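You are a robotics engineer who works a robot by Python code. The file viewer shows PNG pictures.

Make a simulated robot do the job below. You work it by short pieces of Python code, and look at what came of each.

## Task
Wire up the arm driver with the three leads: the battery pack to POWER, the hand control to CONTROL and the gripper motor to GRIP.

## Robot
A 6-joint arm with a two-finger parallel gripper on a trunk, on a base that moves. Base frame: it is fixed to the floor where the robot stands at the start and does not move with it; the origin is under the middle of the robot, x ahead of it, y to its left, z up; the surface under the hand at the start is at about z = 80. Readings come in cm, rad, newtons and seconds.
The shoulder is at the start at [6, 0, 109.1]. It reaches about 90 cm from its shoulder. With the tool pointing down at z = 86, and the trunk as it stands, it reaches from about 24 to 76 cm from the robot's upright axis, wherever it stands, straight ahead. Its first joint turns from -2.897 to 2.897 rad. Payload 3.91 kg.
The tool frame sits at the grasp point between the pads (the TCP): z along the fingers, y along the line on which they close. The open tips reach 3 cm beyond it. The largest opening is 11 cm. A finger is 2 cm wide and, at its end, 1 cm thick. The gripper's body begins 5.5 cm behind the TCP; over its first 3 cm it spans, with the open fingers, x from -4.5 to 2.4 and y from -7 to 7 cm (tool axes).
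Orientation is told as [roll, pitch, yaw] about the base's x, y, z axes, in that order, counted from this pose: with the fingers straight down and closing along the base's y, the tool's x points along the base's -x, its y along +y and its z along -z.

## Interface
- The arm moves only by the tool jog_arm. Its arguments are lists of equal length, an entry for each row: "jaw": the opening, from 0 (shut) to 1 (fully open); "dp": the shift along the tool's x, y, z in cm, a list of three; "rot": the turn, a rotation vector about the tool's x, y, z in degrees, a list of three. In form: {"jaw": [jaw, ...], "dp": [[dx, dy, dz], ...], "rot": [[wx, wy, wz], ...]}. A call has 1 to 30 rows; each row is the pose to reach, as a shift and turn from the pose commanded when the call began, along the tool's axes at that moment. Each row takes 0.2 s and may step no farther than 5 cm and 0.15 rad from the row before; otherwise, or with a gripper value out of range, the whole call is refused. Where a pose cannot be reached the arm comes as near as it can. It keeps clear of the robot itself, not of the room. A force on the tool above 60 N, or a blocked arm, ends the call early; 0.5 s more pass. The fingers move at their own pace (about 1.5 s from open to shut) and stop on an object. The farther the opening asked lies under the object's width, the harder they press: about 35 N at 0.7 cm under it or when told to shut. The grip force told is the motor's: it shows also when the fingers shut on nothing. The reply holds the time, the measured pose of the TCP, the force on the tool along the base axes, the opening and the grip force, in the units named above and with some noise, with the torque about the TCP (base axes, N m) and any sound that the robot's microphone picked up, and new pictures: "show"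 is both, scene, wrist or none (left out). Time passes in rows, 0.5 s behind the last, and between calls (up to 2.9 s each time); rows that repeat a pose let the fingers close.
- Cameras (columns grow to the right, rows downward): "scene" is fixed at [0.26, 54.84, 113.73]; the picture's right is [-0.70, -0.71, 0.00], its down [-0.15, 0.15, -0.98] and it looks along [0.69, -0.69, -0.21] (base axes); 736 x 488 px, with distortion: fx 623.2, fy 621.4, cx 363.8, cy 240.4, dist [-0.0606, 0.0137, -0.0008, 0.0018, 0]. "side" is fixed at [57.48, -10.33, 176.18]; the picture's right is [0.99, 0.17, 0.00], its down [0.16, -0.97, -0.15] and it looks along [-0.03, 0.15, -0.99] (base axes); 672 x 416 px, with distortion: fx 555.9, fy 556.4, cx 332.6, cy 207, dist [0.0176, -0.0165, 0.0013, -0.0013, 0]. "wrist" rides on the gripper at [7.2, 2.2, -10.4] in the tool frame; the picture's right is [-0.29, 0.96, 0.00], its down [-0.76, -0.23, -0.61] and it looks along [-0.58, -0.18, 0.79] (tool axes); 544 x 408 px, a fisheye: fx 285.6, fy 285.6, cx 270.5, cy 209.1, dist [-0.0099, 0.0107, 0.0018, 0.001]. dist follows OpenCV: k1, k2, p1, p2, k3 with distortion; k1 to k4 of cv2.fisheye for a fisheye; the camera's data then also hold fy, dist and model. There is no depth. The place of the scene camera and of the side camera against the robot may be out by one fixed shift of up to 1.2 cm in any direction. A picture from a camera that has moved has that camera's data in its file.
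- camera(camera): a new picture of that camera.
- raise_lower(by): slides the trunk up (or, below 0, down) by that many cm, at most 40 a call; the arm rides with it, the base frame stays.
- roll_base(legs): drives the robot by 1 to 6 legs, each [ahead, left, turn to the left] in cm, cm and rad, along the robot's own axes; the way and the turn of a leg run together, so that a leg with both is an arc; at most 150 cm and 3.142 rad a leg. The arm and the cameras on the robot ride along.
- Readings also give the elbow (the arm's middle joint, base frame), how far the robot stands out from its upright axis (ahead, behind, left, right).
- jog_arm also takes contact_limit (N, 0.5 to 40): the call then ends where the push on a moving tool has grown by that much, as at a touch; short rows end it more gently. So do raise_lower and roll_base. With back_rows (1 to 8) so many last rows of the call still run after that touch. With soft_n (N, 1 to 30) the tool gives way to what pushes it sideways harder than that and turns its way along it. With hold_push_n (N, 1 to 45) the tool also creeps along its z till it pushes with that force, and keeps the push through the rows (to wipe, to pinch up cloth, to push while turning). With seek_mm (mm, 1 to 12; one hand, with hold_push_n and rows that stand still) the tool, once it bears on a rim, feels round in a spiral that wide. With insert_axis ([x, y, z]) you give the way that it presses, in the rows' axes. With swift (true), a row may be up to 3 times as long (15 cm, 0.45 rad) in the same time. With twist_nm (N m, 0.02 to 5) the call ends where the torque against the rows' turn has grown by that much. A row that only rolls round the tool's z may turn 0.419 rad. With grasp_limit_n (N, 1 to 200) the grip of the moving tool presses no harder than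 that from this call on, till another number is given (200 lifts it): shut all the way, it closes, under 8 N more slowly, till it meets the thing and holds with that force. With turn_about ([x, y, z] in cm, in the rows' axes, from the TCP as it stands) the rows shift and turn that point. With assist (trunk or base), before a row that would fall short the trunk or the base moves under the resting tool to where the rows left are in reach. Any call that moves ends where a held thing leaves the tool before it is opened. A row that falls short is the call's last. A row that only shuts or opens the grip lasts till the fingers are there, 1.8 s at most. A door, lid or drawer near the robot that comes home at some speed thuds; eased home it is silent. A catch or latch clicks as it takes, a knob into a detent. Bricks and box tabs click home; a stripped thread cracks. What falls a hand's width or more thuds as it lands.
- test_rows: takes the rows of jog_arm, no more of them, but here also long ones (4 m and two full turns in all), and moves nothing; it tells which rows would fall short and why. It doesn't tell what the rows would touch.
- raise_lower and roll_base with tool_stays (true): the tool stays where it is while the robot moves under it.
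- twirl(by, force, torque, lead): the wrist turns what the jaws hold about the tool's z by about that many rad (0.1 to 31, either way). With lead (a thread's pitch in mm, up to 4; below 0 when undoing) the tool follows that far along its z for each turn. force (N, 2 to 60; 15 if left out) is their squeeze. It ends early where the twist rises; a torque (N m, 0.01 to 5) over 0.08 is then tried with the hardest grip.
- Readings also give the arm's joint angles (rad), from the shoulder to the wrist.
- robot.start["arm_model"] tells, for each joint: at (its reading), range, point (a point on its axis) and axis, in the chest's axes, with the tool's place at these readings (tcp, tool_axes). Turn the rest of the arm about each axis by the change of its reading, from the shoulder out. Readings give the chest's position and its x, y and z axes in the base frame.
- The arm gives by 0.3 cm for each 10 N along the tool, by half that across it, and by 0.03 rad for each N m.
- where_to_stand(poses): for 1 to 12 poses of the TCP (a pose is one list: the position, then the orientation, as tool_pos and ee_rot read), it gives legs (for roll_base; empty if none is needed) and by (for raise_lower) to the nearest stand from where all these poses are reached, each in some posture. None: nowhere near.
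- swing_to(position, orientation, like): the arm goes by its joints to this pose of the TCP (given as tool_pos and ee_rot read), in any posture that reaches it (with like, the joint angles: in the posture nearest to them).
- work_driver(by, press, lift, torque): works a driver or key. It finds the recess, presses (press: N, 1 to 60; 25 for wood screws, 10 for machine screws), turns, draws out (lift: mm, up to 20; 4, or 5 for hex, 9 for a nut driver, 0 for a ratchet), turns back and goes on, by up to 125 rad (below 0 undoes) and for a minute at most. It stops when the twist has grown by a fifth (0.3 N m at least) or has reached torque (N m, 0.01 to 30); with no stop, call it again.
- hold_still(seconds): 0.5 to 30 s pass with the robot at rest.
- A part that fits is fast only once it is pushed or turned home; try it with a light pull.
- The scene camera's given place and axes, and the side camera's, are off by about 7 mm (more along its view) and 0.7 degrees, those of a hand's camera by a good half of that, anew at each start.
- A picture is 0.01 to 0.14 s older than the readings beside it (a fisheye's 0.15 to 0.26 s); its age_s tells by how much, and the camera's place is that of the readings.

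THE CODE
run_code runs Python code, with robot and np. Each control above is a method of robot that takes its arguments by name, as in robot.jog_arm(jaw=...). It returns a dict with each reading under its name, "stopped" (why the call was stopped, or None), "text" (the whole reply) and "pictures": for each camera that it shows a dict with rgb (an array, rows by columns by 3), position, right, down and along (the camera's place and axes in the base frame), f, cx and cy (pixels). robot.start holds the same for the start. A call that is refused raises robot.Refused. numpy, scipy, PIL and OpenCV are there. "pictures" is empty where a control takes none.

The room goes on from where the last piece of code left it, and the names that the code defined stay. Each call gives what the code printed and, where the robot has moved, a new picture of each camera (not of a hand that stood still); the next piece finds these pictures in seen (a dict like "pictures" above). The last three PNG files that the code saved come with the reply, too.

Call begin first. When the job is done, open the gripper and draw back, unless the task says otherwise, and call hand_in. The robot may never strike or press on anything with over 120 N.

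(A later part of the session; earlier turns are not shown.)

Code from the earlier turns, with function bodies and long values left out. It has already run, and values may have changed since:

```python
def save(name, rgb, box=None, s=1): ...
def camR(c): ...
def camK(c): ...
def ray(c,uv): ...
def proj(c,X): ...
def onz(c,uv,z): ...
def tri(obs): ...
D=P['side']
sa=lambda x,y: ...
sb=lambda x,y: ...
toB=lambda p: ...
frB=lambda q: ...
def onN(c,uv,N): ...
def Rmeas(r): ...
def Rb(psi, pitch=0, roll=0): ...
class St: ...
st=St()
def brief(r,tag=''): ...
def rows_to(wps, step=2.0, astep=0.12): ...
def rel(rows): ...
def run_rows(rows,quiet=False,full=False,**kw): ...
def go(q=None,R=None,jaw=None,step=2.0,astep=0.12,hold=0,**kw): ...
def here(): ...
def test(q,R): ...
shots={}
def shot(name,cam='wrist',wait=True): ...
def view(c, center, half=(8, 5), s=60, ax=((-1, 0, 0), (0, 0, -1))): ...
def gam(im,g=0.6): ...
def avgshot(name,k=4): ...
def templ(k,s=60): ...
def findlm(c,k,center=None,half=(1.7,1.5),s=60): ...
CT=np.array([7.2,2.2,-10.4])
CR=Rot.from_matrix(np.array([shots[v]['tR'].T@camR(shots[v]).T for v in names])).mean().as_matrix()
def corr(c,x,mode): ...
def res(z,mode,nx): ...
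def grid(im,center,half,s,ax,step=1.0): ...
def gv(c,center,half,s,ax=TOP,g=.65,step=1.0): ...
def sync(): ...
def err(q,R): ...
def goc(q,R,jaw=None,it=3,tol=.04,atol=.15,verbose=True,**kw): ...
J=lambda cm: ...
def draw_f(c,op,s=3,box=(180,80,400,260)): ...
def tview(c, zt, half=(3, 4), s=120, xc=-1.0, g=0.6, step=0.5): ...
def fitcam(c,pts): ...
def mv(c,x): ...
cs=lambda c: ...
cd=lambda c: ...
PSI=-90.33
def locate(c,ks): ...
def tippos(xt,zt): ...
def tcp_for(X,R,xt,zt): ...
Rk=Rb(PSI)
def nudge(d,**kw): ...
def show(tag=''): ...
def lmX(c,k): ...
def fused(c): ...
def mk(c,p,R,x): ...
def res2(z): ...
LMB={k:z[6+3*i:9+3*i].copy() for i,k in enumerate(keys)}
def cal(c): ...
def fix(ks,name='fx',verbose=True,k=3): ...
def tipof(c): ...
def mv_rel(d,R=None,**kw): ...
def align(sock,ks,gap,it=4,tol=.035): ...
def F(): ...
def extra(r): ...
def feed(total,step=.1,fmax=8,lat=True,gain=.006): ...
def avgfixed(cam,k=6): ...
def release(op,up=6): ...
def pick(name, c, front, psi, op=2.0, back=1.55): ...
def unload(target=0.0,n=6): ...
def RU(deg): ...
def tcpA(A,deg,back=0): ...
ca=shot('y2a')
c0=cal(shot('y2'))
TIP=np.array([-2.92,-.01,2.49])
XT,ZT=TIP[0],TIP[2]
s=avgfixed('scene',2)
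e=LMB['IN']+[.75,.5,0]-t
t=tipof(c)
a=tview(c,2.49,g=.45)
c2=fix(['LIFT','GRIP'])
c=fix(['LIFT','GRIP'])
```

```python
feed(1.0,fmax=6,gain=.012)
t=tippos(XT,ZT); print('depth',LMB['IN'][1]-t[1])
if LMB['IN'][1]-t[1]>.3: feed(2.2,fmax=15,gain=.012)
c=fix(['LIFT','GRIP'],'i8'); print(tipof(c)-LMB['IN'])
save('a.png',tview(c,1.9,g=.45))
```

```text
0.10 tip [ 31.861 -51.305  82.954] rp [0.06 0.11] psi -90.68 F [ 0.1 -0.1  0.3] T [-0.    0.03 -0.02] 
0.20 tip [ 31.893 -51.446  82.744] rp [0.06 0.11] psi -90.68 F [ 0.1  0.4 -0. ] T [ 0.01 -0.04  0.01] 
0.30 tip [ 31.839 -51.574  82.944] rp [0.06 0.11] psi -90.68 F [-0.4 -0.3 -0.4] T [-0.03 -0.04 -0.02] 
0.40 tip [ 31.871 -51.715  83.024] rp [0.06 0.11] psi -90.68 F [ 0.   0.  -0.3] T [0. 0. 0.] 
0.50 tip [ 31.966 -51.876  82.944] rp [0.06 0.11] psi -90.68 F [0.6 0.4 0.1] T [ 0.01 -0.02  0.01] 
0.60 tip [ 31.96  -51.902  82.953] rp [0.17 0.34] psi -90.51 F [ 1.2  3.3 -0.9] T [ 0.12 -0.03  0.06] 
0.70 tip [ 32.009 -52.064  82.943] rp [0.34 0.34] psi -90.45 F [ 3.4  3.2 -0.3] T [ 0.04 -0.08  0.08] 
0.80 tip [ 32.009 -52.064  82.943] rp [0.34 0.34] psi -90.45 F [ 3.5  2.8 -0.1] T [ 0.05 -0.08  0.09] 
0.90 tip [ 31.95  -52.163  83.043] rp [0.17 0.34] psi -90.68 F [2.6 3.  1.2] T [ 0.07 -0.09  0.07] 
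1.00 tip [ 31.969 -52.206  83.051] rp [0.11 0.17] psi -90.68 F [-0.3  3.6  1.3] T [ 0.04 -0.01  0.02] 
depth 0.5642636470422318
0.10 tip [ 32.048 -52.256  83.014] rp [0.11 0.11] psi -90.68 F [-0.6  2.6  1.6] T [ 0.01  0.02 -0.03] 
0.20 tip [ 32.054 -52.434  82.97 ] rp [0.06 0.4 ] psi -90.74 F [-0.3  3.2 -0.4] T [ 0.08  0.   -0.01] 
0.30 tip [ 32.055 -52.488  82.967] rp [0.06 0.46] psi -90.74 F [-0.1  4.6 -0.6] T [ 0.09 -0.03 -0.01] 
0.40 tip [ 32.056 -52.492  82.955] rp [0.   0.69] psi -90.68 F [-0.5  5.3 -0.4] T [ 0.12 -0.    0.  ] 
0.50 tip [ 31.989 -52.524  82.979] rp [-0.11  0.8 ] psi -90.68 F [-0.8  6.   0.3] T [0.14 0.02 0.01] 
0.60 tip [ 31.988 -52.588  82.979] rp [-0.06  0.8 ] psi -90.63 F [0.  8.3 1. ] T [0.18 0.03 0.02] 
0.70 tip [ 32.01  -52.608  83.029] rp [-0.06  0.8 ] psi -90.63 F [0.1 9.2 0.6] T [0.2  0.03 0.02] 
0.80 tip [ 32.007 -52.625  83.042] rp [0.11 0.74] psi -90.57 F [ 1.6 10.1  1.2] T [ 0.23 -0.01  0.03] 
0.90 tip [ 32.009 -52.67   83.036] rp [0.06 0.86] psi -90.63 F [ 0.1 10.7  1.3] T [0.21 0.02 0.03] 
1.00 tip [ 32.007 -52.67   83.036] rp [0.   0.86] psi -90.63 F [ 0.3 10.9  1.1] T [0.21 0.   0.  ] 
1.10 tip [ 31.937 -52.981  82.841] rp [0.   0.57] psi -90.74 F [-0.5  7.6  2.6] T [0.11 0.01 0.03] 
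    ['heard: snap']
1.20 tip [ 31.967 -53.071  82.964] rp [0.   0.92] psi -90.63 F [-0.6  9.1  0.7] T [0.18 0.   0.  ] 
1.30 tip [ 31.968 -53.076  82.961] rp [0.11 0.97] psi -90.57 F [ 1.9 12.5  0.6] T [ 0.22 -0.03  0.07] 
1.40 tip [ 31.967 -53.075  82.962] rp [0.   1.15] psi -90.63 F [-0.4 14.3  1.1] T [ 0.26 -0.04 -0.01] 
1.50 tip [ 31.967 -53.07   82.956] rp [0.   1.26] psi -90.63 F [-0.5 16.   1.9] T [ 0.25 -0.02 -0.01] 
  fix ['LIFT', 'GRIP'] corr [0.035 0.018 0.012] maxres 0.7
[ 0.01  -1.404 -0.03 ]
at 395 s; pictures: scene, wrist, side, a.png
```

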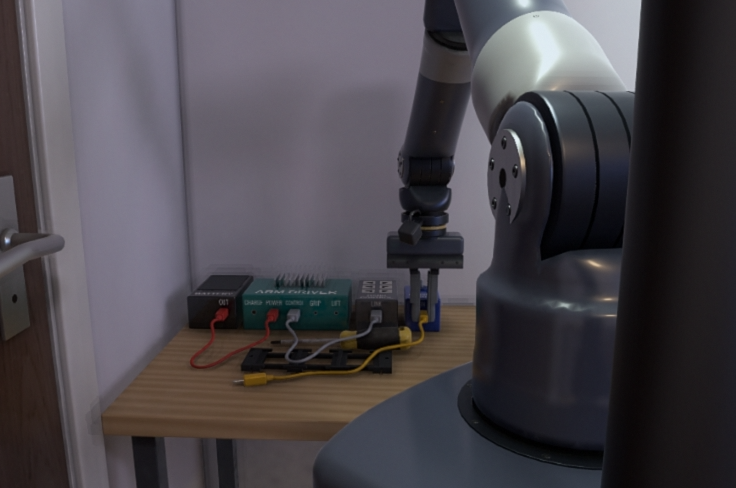

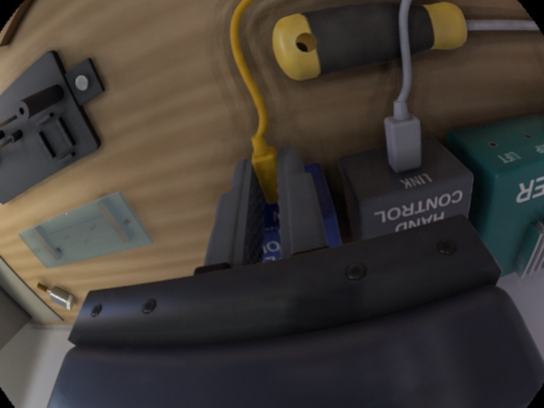

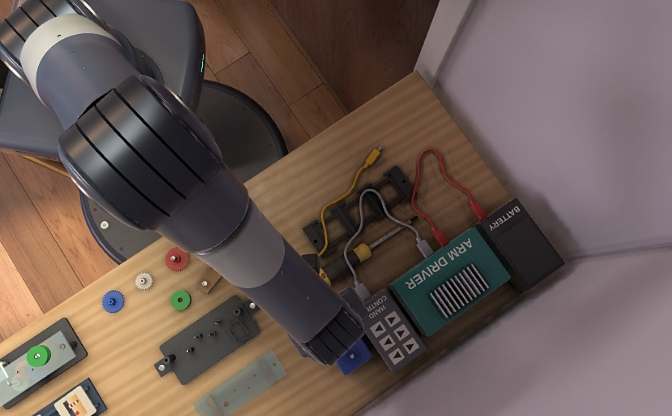

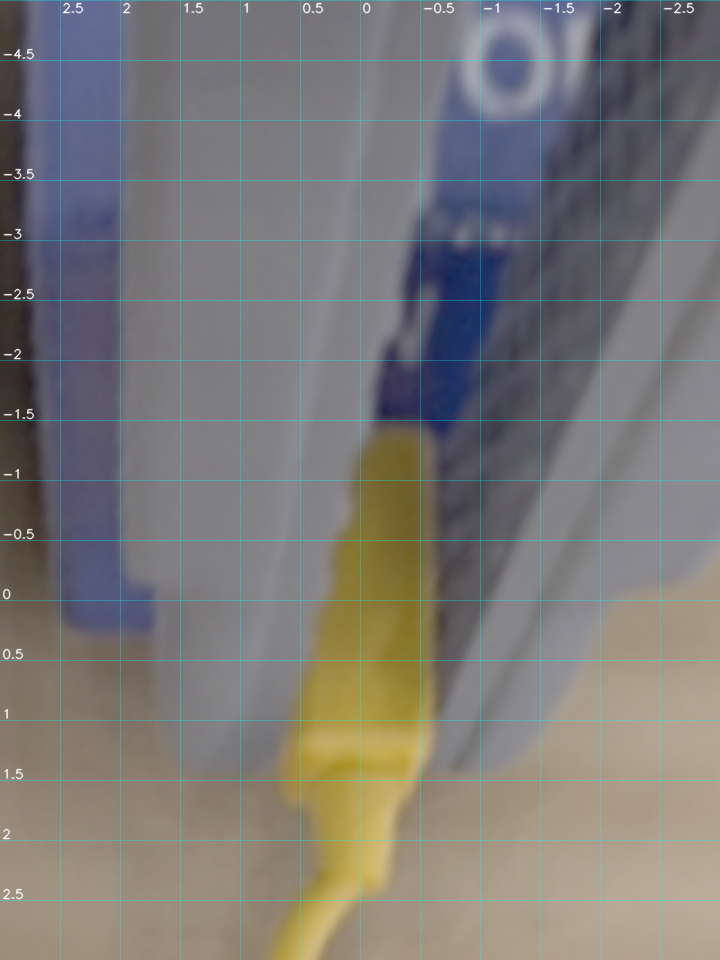

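```python
unload(-2.0); unload(0)
release(2.2)
sync()
run_rows(rows_to([(frB([42,-42,92]),Rb(-60),J(2.2)),(frB([52,-33,90]),Rb(10),J(2.2)),(frB([53.5,-32.5,86.5]),Rb(17),J(2.2))],step=1.5))
c=cal(avgshot('y5',2))
save('a.png',gv(c,[53,-33,81.15],(6,4.5),100))
s=avgfixed('scene',3); save('b.png',gam(s['rgb'],.7),(210,330,330,410),10)
```

```text
unl tip [ 31.96  -53.078  82.964] rp [-0.06  0.92] psi -90.57 F [-0.4 10.6  0.6] T [0.21 0.   0.02] 
unl tip [ 31.973 -53.082  82.973] rp [0.23 0.34] psi -90.68 F [-0.2  3.4 -0.7] T [ 0.11 -0.02  0.02] 
unl tip [ 31.962 -53.071  82.965] rp [0.06 0.29] psi -90.74 F [-1.  -1.1 -1.1] T [-0.04  0.01  0.01] 
 B [ 32.179 -50.074  85.65 ] rpy [  0.     0.4  -90.74] F [-0.456  1.404  0.   ] T [-0.007 -0.007  0.01 ] op 2.19 gf 0.0 stop None []
 B [ 32.198 -49.36   91.72 ] rpy [  0.     0.29 -90.74] F [-0.474 -0.93   1.   ] T [0.028 0.001 0.01 ] op 2.19 gf 0.0 stop None []
 B [ 53.418 -32.264  86.32 ] rpy [-0.11 -0.17 17.15] F [ 0.582 -0.694  0.4  ] T [ 0.057 -0.027  0.   ] op 2.19 gf 0.1 stop None []
at 407 s; pictures: scene, wrist, side, a.png, b.png
```

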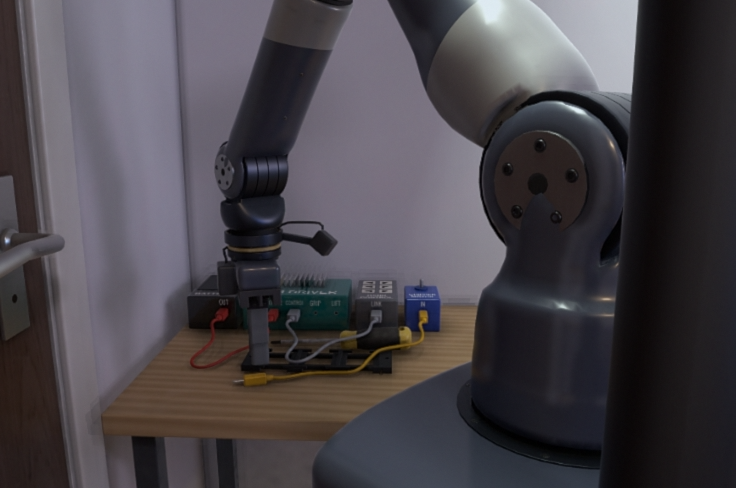

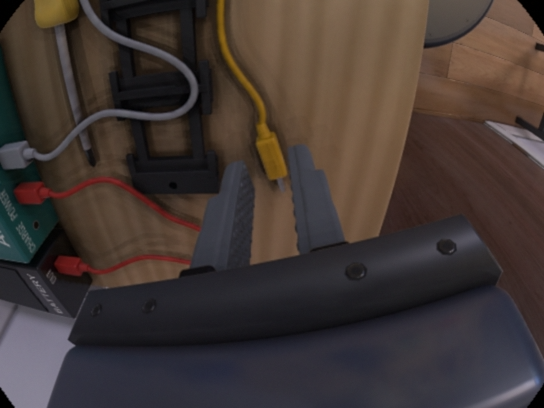

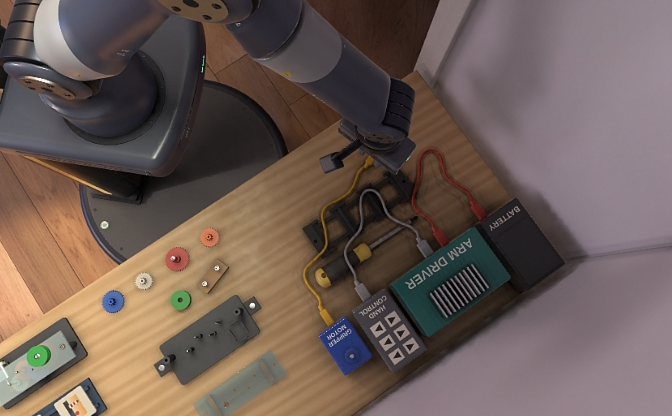

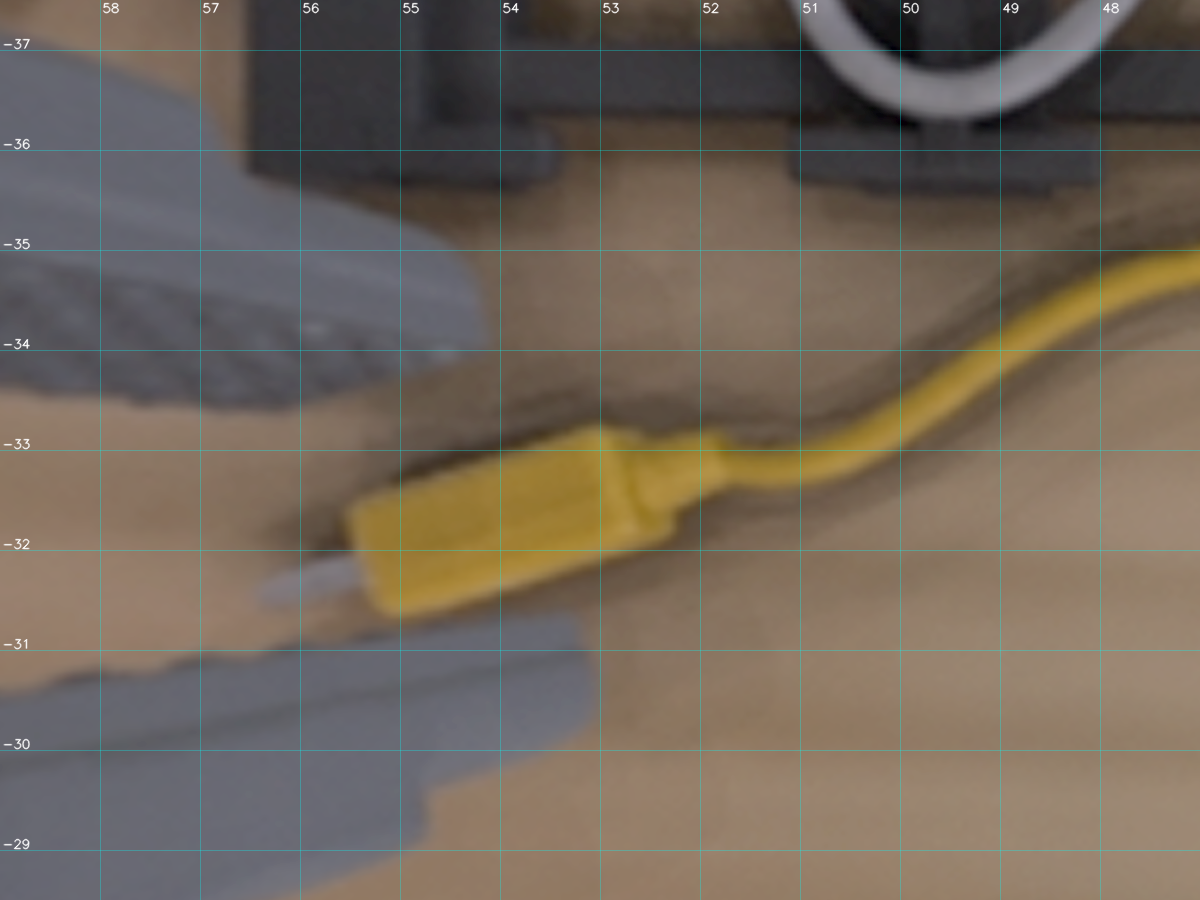

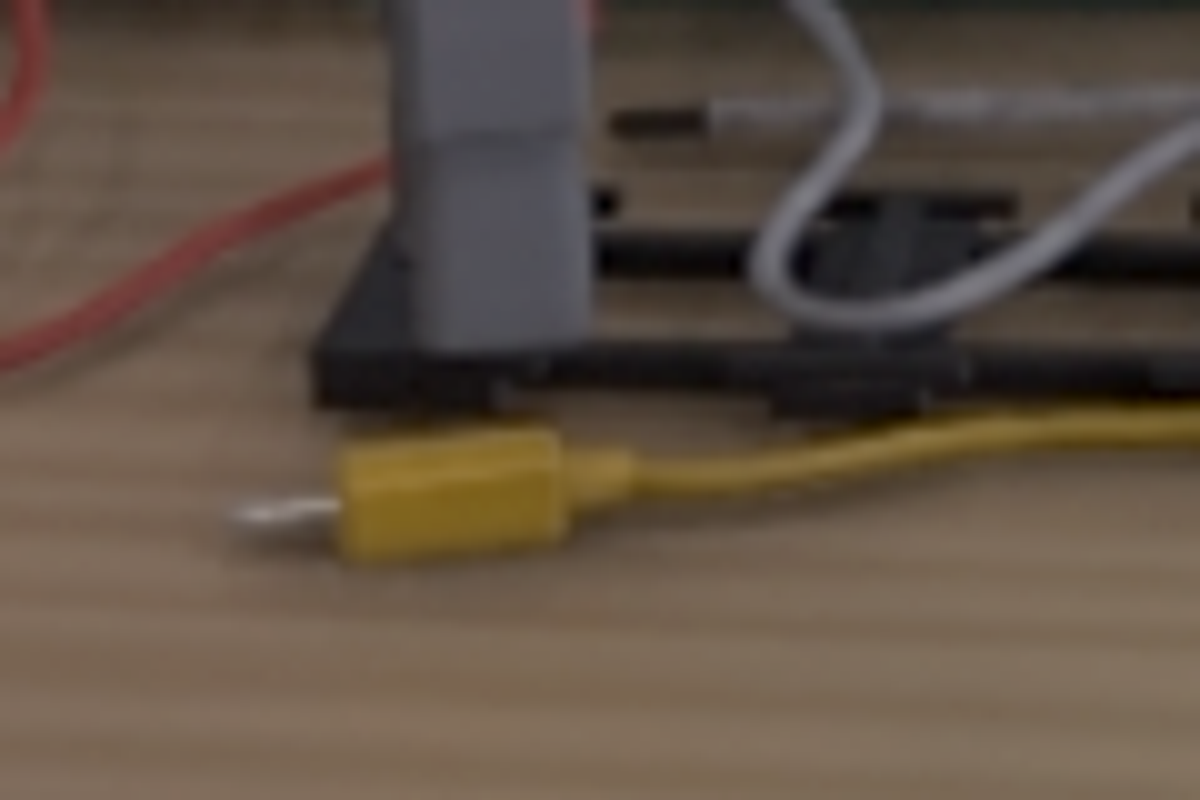

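```python
def pick(name,c,front,psi,op=2.0,back=1.55):
    h=np.array([np.cos(np.radians(psi)),np.sin(np.radians(psi))]); R=Rb(psi)
    q=np.r_[np.array(front)-back*h,83.55]
    st.p=c['tp'].copy(); st.R=c['tR'].copy()
    go([q[0],q[1],here()[2]],R,J(op),hold=1,quiet=True)
    r=go(q,R,step=.5,contact_limit=3)
    if r['stopped']: return False
    r=go(here()+[0,0,-1.0],step=0.1,contact_limit=2.5,quiet=True); zt=r['tool_pos'][2]
    print('touch z',zt,toB(r['ft_force']))
    if not r['stopped'] or not(82.75<zt<83.25): print('unexpected touch height'); return False
    mv_rel([0,0,.13])
    go(None,None,0.0,hold=1)
    return True
if pick('yelL',c,[55.35,-31.87],17.7,2.2,back=1.6):
    c0=cal(shot('y6'))
    mv_rel([-.5,0,4.5],step=.7)
    c=cal(shot('y7')); brief(st.r); print('fused grasp z',c0['tp'][2],c['tp'][2]-4.5)
    save('a.png',np.hstack([tview(c,1.88),tview(cal(shots['y3']),1.88)]))
    sync()
    run_rows(rows_to([(frB([53,-36,89]),Rb(-15),0),(frB([50.5,-43,89]),Rb(-62),0),(frB([48.47,-47.9,88]),Rk,0)],step=.8,astep=.07))
    s=avgfixed('scene',2); save('b.png',gam(s['rgb'],.7),(130,250,490,430),4)
```

```text
B [ 53.704 -32.385  83.51 ] rpy [-0.11 -0.06 17.72] F [-0.23   0.773 -0.1  ] T [ 0.006  0.036 -0.01 ] op 2.19 gf 0.0 stop None []
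!! off by [-0.198 -0.122  0.45 ]
touch z 83.0 [-0.474 -0.93   0.2  ]
 B [ 53.663 -32.789  83.13 ] rpy [ 0.    0.06 17.72] F [0.418 0.292 0.   ] T [-0.014  0.014 -0.01 ] op 1.1 gf 35.1 stop None []
 B [ 53.212 -32.523  87.75 ] rpy [ 0.    0.06 17.72] F [ 0.276  0.289 -0.2  ] T [-0.028 -0.001  0.04 ] op 1.1 gf 35.3 stop None []
fused grasp z 83.05243043386113 83.24301005232627
 B [ 48.294 -48.032  87.91 ] rpy [ -0.17   0.11 -90.11] F [-0.424 -0.01  -1.   ] T [-0.007 -0.007  0.01 ] op 1.1 gf 34.6 stop None []
at 422 s; pictures: scene, wrist, side, a.png, b.png
```

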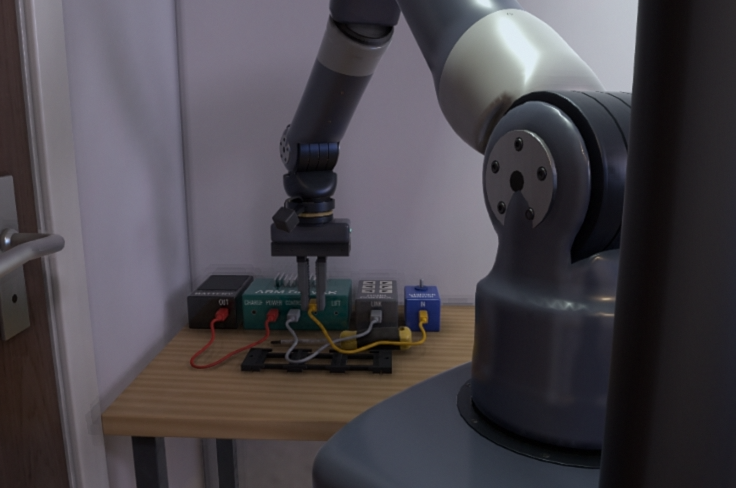

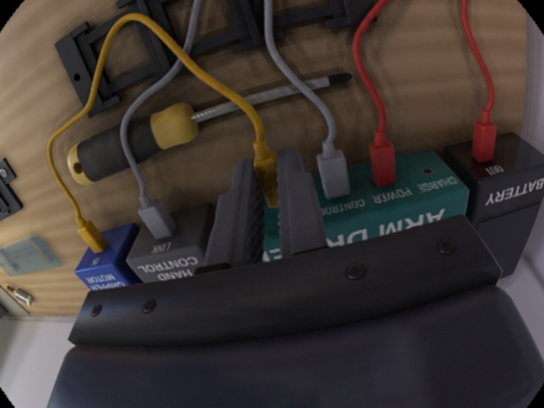

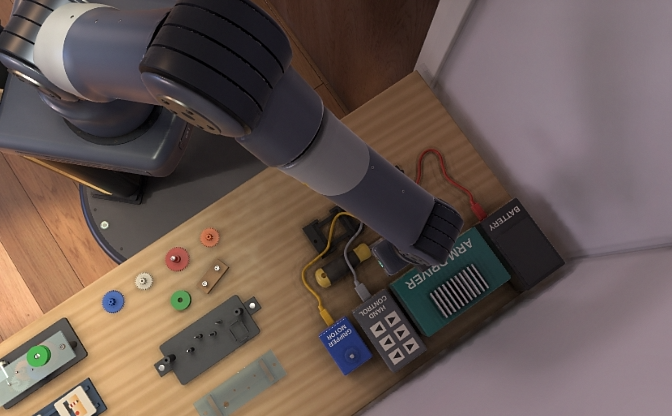

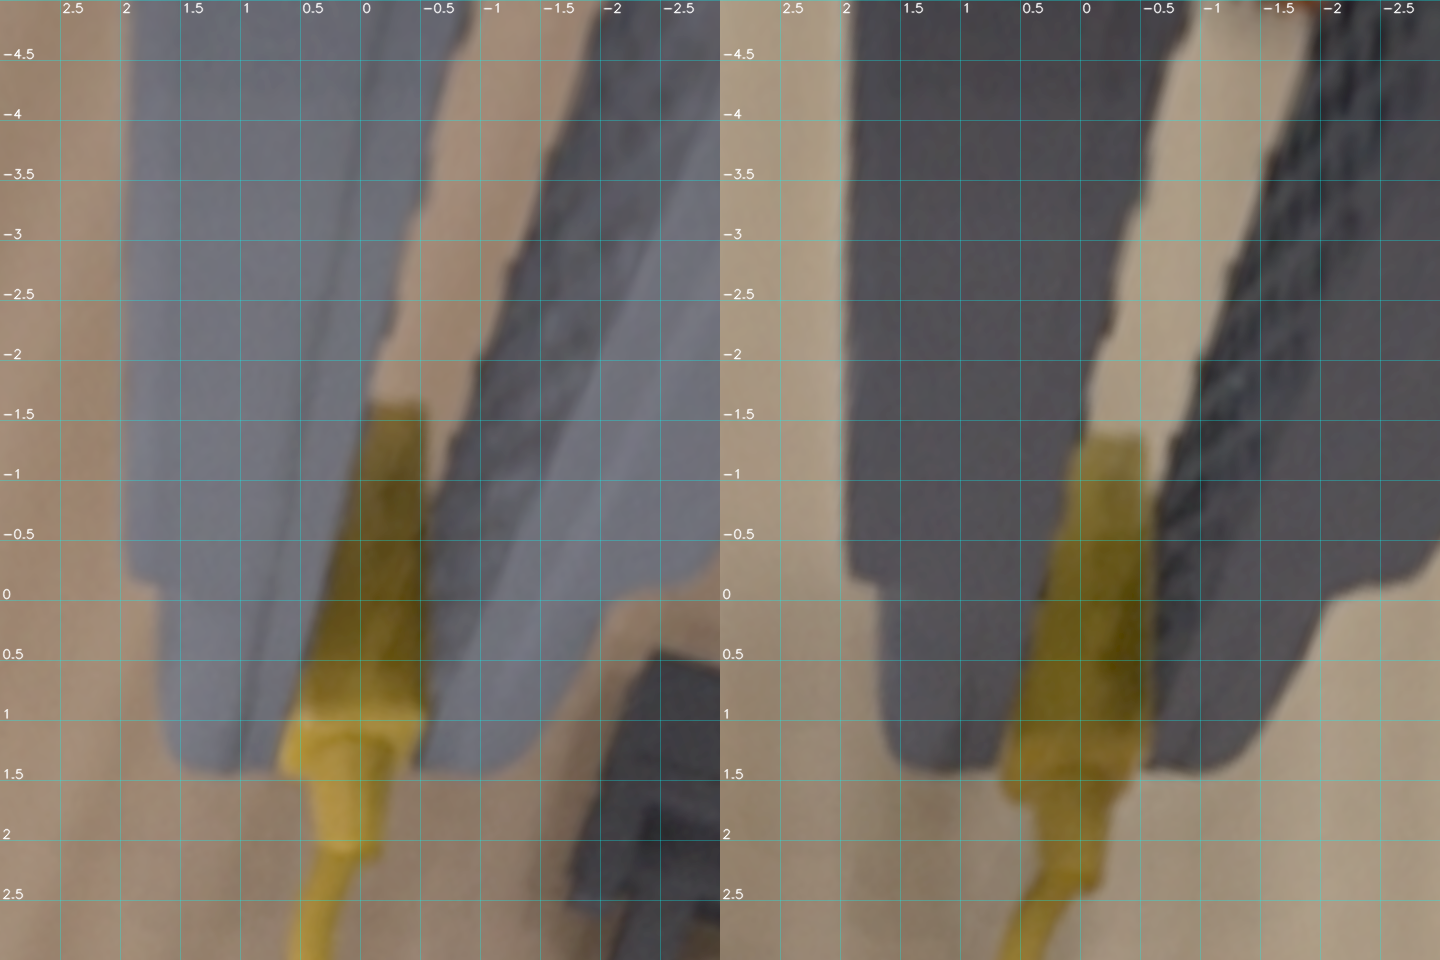

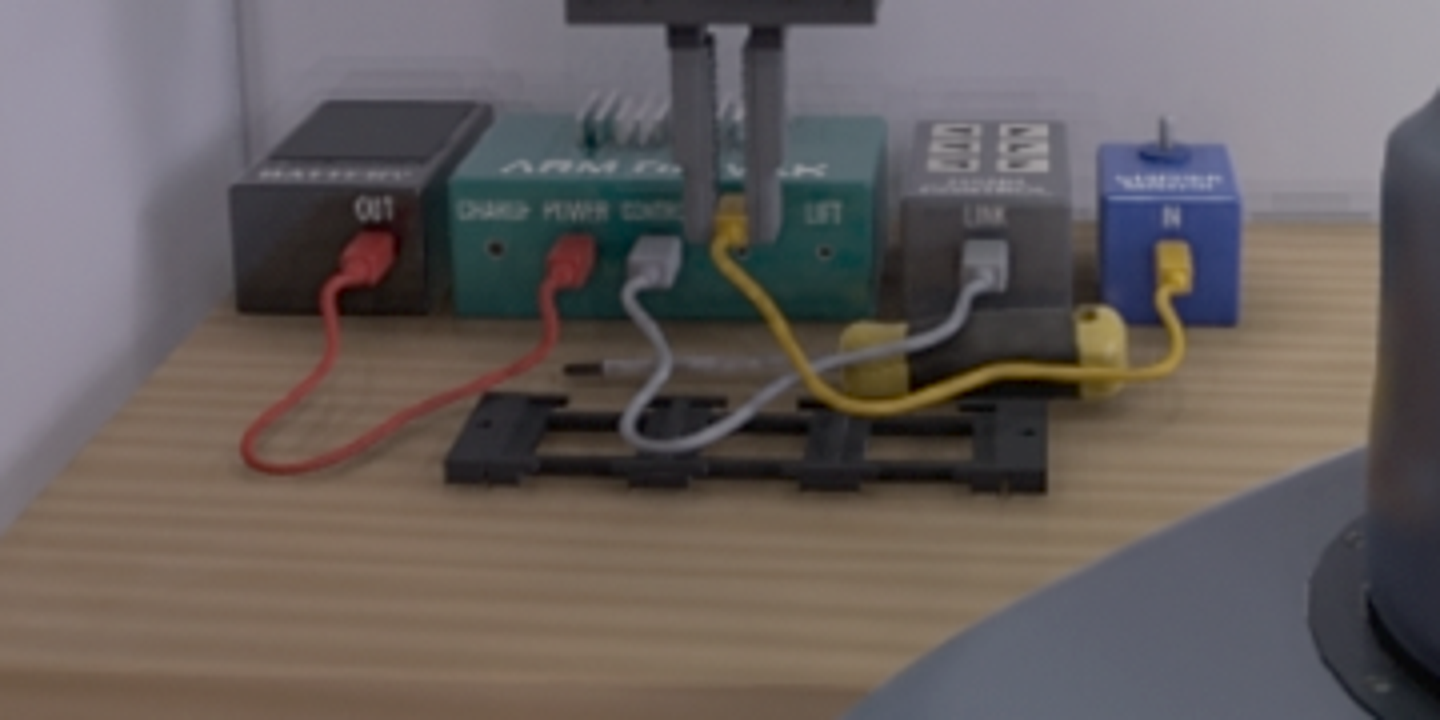

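```python
TIP=np.array([-3.18,-.01,2.52]); XT,ZT=TIP[0],TIP[2]
c=fix(['CHARGE']); t=tipof(c); e=LMB['GRIP']+[.7,.75,0]-t; print(e)
mv_rel([e[0],e[1],0]); mv_rel([0,0,e[2]],step=.3,contact_limit=3); show()
c=fix(['CHARGE']); t=tipof(c); print(t-LMB['GRIP']); a=tview(c,2.52,g=.45,xc=-1.5)
print('expected GRIP in tool',c['tR'].T@(frB(LMB['GRIP'])-c['tp']))
save('a.png',a)
```

```text
fix ['CHARGE'] corr [-0.017  0.064 -0.054] maxres 1.1
[ 0.815  0.096 -2.397]
 tip [ 49.294 -50.818  83.107] rp [-0.23  0.06] psi -90.51 F [ 0.4 -0.3 -0.4] T [-0.02  0.03  0.01] 
  fix ['CHARGE'] corr [-0.054  0.013 -0.039] maxres 1.0
[0.776 0.86  0.082]
expected GRIP in tool [-4.047 -0.779  2.605]
at 426 s; pictures: scene, wrist, side, a.png
```

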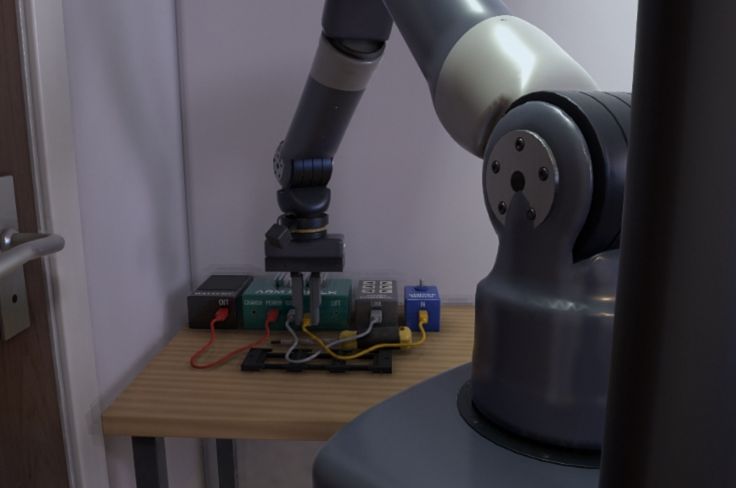

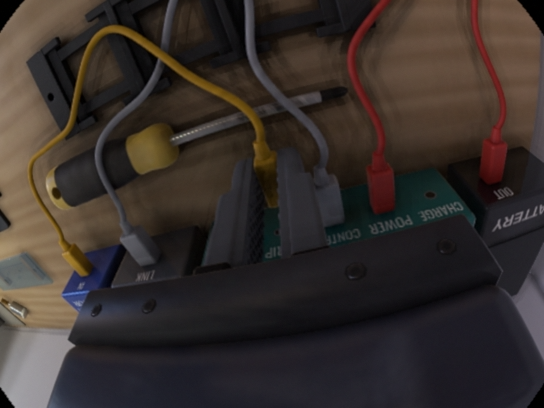

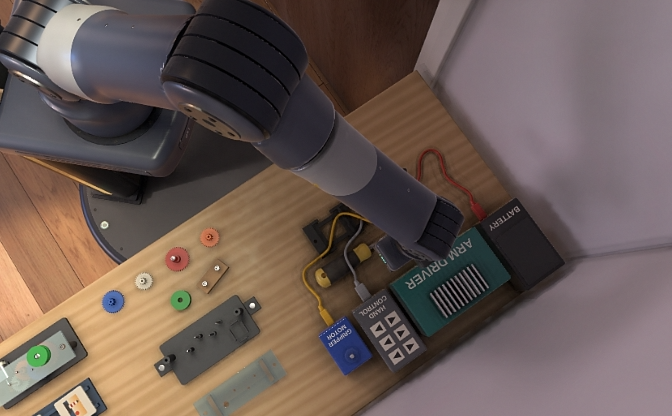

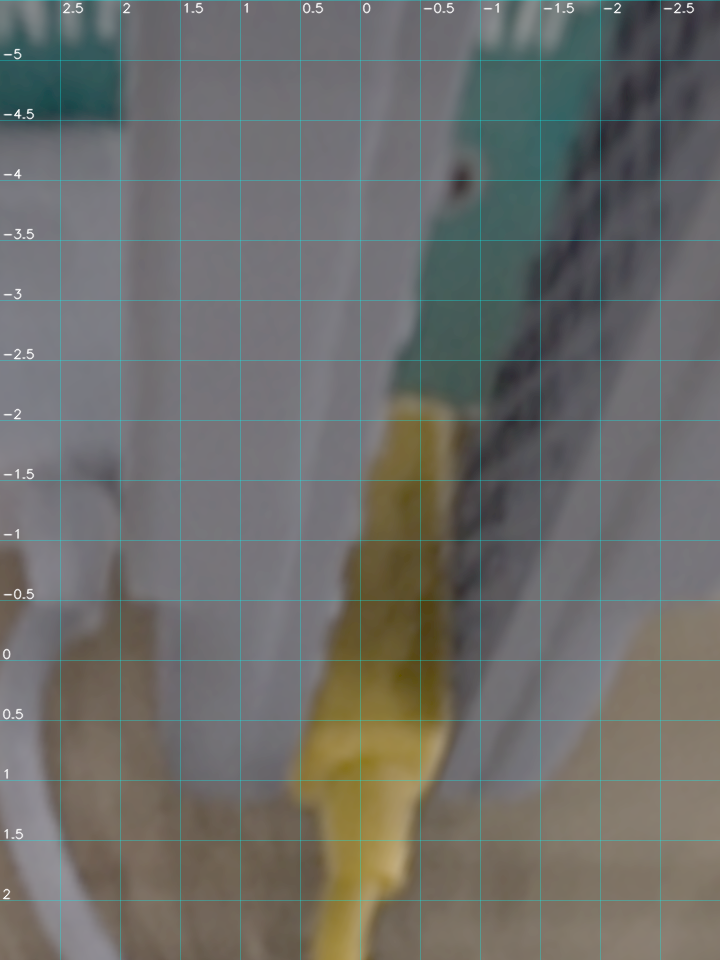

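```python
e=LMB['GRIP']+[0,.35,0]-t
mv_rel([e[0],0,e[2]]); mv_rel([0,e[1],0])
c=align('GRIP',['CHARGE'],.35,it=3,tol=.06)
feed(1.0,fmax=6,gain=.012)
t=tippos(XT,ZT); print('depth',LMB['GRIP'][1]-t[1])
if LMB['GRIP'][1]-t[1]>.3: feed(2.2,fmax=15,gain=.012)
c=fix(['CHARGE'],'i9'); print(tipof(c)-LMB['GRIP'])
save('a.png',tview(c,1.9,g=.45))
```

```text
fix ['CHARGE'] corr [-0.001  0.04  -0.034] maxres 0.7
tip [ 48.344 -51.393  82.976] to go [0.113 0.029 0.019]
  fix ['CHARGE'] corr [-0.036 -0.001 -0.02 ] maxres 0.5
tip [ 48.424 -51.357  82.992] to go [ 0.033 -0.007  0.004]
0.10 tip [ 48.42  -51.56   83.097] rp [-0.23  0.06] psi -90.51 F [ 0.1 -0.3 -0.4] T [-0.01  0.03  0.01] 
0.20 tip [ 48.406 -51.574  83.077] rp [-0.23  0.06] psi -90.51 F [-0.1 -0.3 -0.1] T [-0.03  0.03 -0.02] 
0.30 tip [ 48.374 -51.723  82.967] rp [-0.23  0.06] psi -90.51 F [ 0.3 -0.5 -0.3] T [-0.04  0.02  0.  ] 
0.40 tip [ 48.417 -51.765  83.117] rp [-0.23  0.06] psi -90.51 F [ 0.3 -0.1 -0.7] T [-0.02  0.01 -0.02] 
0.50 tip [ 48.605 -51.958  82.967] rp [-0.23  0.06] psi -90.51 F [ 0.3 -0.1 -0.2] T [-0.01 -0.01  0.01] 
0.60 tip [ 48.612 -51.944  82.957] rp [-0.23  0.06] psi -90.40 F [0.2 0.2 0.3] T [-0.02 -0.01  0.03] 
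0.70 tip [ 48.605 -51.977  82.954] rp [-0.23  0.11] psi -90.40 F [ 1.6  0.5 -0.4] T [ 0.04 -0.06  0.03] 
0.80 tip [ 48.51  -52.135  83.004] rp [-0.23  0.11] psi -90.40 F [ 1.4  2.3 -0.6] T [ 0.09 -0.03  0.03] 
0.90 tip [ 48.516 -52.184  82.994] rp [-0.11  0.29] psi -90.40 F [ 1.2  3.2 -0.6] T [ 0.08 -0.01  0.06] 
1.00 tip [ 48.325 -52.167  83.014] rp [-0.11  0.29] psi -90.40 F [ 0.4  4.  -0.6] T [ 0.12 -0.03  0.02] 
depth 0.45325187599399186
0.10 tip [ 48.552 -52.378  82.981] rp [-0.4   0.34] psi -90.63 F [-0.9  2.9 -0.7] T [ 0.06 -0.01 -0.02] 
0.20 tip [ 48.369 -52.431  83.097] rp [-0.11  0.23] psi -90.34 F [ 0.5  2.7 -1. ] T [0.08 0.01 0.04] 
0.30 tip [ 48.539 -52.534  82.991] rp [-0.29  0.34] psi -90.51 F [-0.8  4.1 -0.3] T [0.14 0.03 0.  ] 
0.40 tip [ 48.544 -52.565  82.995] rp [-0.17  0.46] psi -90.40 F [ 1.2  5.1 -0. ] T [ 0.13 -0.04  0.03] 
0.50 tip [ 48.525 -52.64   82.982] rp [-0.17  0.69] psi -90.51 F [-1.   6.9  0.4] T [0.16 0.02 0.  ] 
0.60 tip [ 48.518 -52.668  82.992] rp [-0.17  0.69] psi -90.40 F [0.9 7.9 0.2] T [ 0.19 -0.05  0.04] 
0.70 tip [ 48.475 -52.636  82.996] rp [-0.17  0.8 ] psi -90.40 F [1.2 9.5 0.6] T [0.18 0.   0.04] 
0.80 tip [ 48.476 -52.661  82.993] rp [-0.34  0.86] psi -90.51 F [-0.6 10.5  0.6] T [ 0.22  0.03 -0.02] 
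0.90 tip [ 48.536 -53.095  82.945] rp [-0.23  0.63] psi -90.45 F [0.9 8.3 0.6] T [ 0.21 -0.02  0.01] 
1.00 tip [ 48.479 -53.174  82.955] rp [-0.11  0.63] psi -90.45 F [1.3 7.5 0.9] T [ 0.16 -0.02 -0.02] 
    ['heard: snap']
1.10 tip [ 48.479 -53.174  82.955] rp [-0.11  0.63] psi -90.45 F [1.2 8.1 0.8] T [ 0.13 -0.02  0.04] 
1.20 tip [ 48.476 -53.225  82.949] rp [-0.23  0.74] psi -90.45 F [ 0.9 10.   1.4] T [ 0.18 -0.02  0.01] 
1.30 tip [ 48.471 -53.225  82.959] rp [-0.34  0.74] psi -90.45 F [ 1.3 12.7  1.9] T [ 0.23 -0.02  0.03] 
1.40 tip [ 48.471 -53.225  82.959] rp [-0.34  0.74] psi -90.45 F [ 1.  13.1  2. ] T [ 0.23 -0.07  0.04] 
1.50 tip [ 48.478 -53.227  82.953] rp [-0.34  0.86] psi -90.45 F [ 1.4 14.8  1.9] T [ 0.27 -0.04  0.05] 
1.60 tip [ 48.493 -53.129  82.997] rp [-0.34  1.15] psi -90.40 F [ 1.4 17.3 -0.3] T [ 0.29 -0.06  0.06] 
  fix ['CHARGE'] corr [-0.027 -0.011 -0.008] maxres 0.5
[ 0.007 -1.435 -0.097]
at 448 s; pictures: scene, wrist, side, a.png
```

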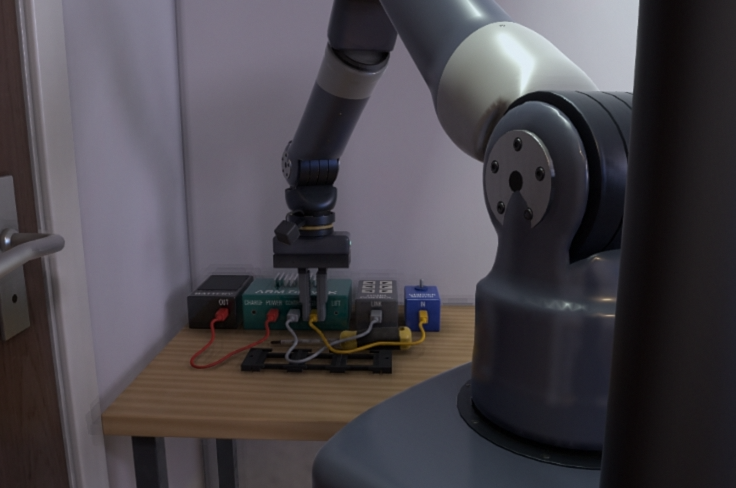

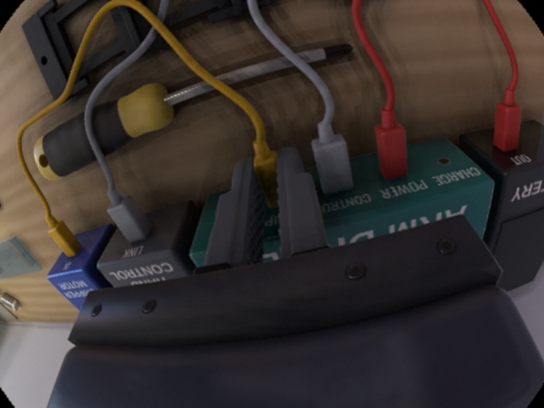

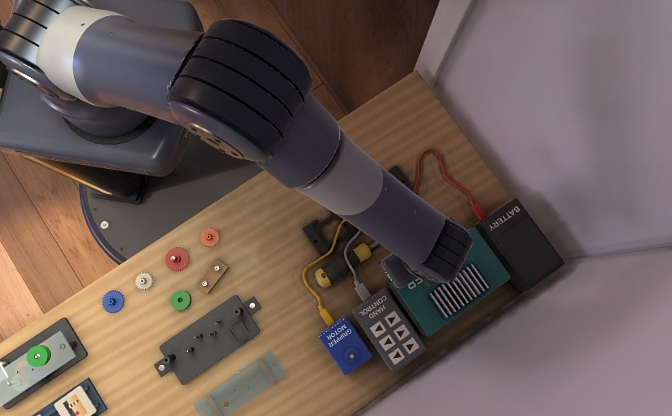

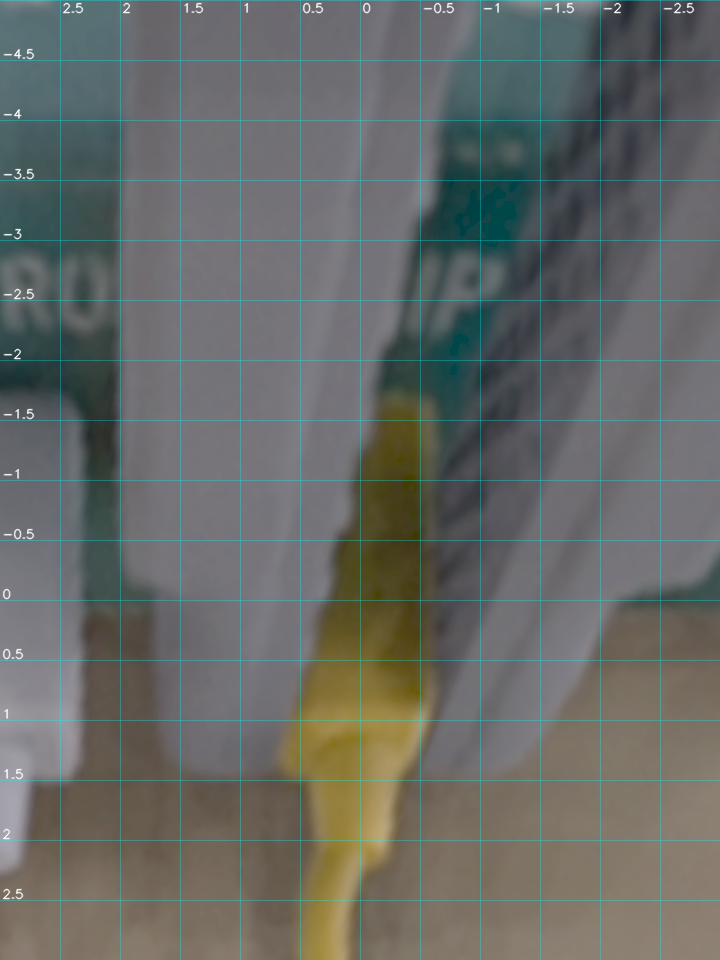

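```python
unload(-2.0); unload(0)
release(1.75)
sync(); go([52,-52.5,94],Rb(PSI),J(11),hold=2)
c1=cal(avgshot('e1'))
go([34,-52.5,94],Rb(PSI),J(11)); c2=cal(avgshot('e2'))
save('a.png',np.vstack([gv(c1,[55.5,-50,83.6],(10,3.5),70,g=.5),gv(c2,[39,-50,83.6],(10,3.5),70,g=.5)]))
```

```text
unl tip [ 48.5   -53.126  82.999] rp [0.06 0.92] psi -90.34 F [ 0.2 12.3 -0.8] T [ 0.23 -0.03  0.02] 
unl tip [ 48.494 -53.127  83.008] rp [0.   0.57] psi -90.40 F [ 1.   5.7 -2.5] T [ 0.15 -0.03  0.07] 
unl tip [ 48.496 -53.135  83.017] rp [0.23 0.23] psi -90.40 F [ 1.1  1.4 -3.7] T [ 0.18 -0.04  0.04] 
unl tip [ 48.484 -53.134  83.023] rp [ 0.11 -0.06] psi -90.51 F [-1. -3. -5.] T [ 0.07  0.02 -0.03] 
unl tip [ 48.491 -53.132  83.02 ] rp [ 0.11 -0.17] psi -90.51 F [-1.6 -2.8 -3.1] T [0.03 0.04 0.  ] 
unl tip [ 48.48  -53.196  83.01 ] rp [ 0.17 -0.17] psi -90.40 F [ 0.2 -2.7 -1.8] T [ 0.01  0.   -0.01] 
unl tip [ 48.477 -53.204  83.013] rp [ 0.06 -0.06] psi -90.63 F [-1.4 -0.8 -1.1] T [-0.01  0.03 -0.03] 
 B [ 48.528 -49.915  85.31 ] rpy [ -0.06  -0.06 -90.63] F [-0.49  -0.223  0.   ] T [-0.008  0.035  0.04 ] op 1.76 gf 0.1 stop None []
 B [ 48.506 -49.272  91.44 ] rpy [ -0.06  -0.06 -90.63] F [-0.776 -0.088  0.4  ] T [-0.029  0.013  0.   ] op 1.76 gf 0.1 stop None []
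 B [ 52.114 -52.402  93.88 ] rpy [  0.06   0.4  -90.17] F [-0.49  -0.223 -0.2  ] T [0.049 0.036 0.02 ] op 11.0 gf 0.0 stop None []
 B [ 34.03  -52.451  93.93 ] rpy [  0.17   0.34 -90.17] F [-0.701 -0.299  0.5  ] T [ 0.006  0.036 -0.01 ] op 11.0 gf 0.1 stop None []
at 461 s; pictures: scene, wrist, side, a.png
```

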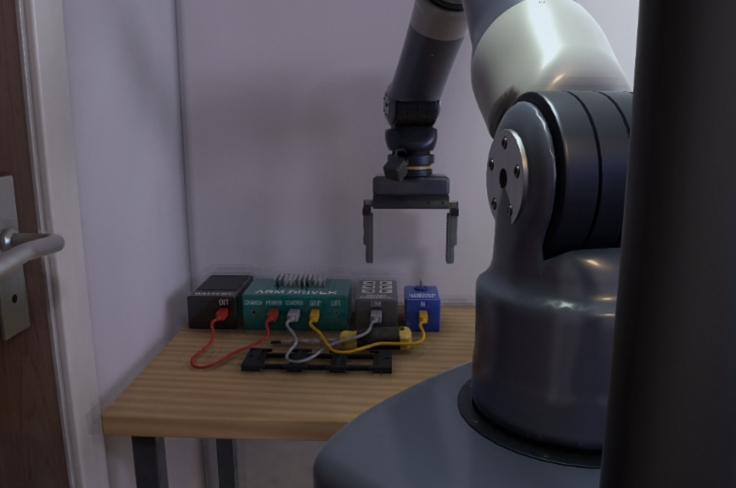

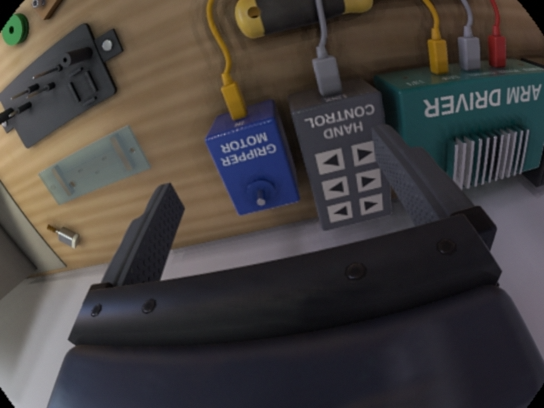

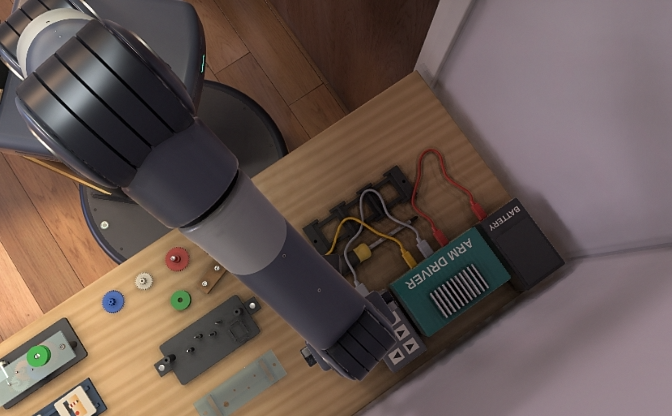

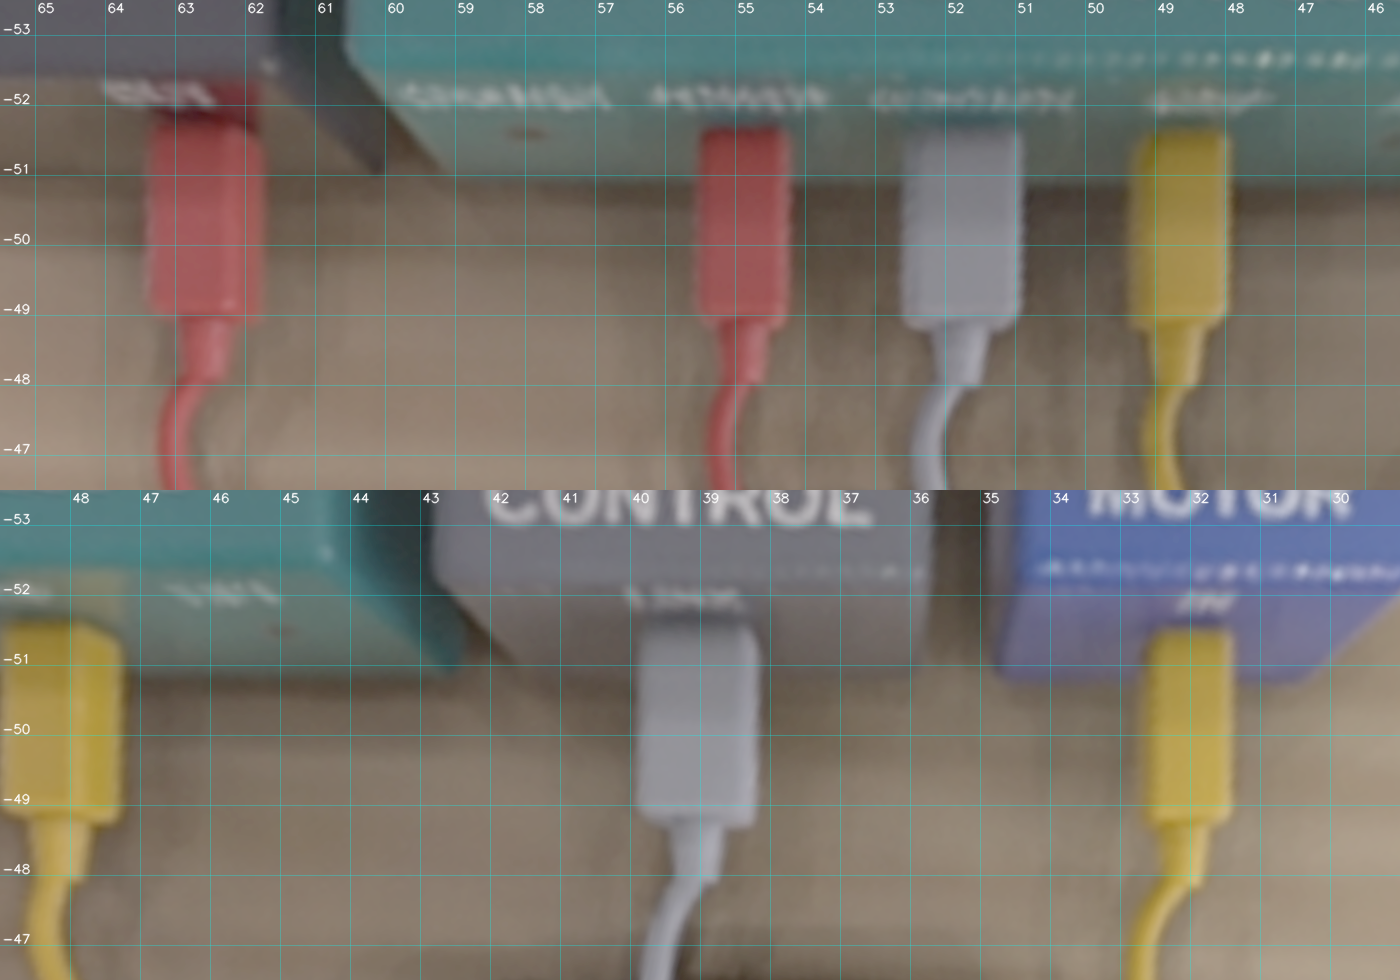

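```python
sync(); run_rows(rows_to([(frB([30,-46,104]),Rb(-80),1.0),(frB([18,-42,110]),Rb(-60),1.0)],step=2))
st.r=robot.hold_still(seconds=3); print(st.r['text'])
d=avgfixed('side',3); s=avgfixed('scene',3)
save('a.png',np.vstack([gv(cd(d),[47,-46,81.6],(23,13),30,step=2),gv(cd(D),[47,-46,81.6],(23,13),30,step=2)]))
save('b.png',gam(s['rgb'],.7),(160,255,470,400),4.6)
```

```text
B [ 18.158 -42.153 110.18 ] rpy [ -0.4   -0.46 -60.03] F [-0.615 -0.933  0.8  ] T [-0.021 -0.022  0.02 ] op 11.0 gf 0.0 stop None []
time: 467.5
tool_pos: [42.14, -17.84, 110.09]
ee_rot: [-0.009, -0.006, -0.286]
ft_force: [-0.4, 0.2, 0.0]
mean force: [0.06, 0.12, 0.14]
torque: [0.01, 0.0, 0.02]
opening: 11.0
finger_force: 0.0
joint angles: [0.96, 0.321, 0.0, 1.588, -0.002, 1.222, -0.674]
elbow: [24.7, 7.46, 144.2]
trunk travel left (down, up): [-53.1, 5.9]
robot x, y, heading: [12.96, 14.66, 0.002]
stands out: [34.0, 29.6, 29.6, 39.5]
chest position: [13.49, 14.52, 109.04]
chest axes: [[1.0, -0.0002, -0.0002], [0.0002, 1.0, 0.0002], [0.0002, -0.0002, 1.0]]
at 468 s; pictures: scene, wrist, side, a.png, b.png
```

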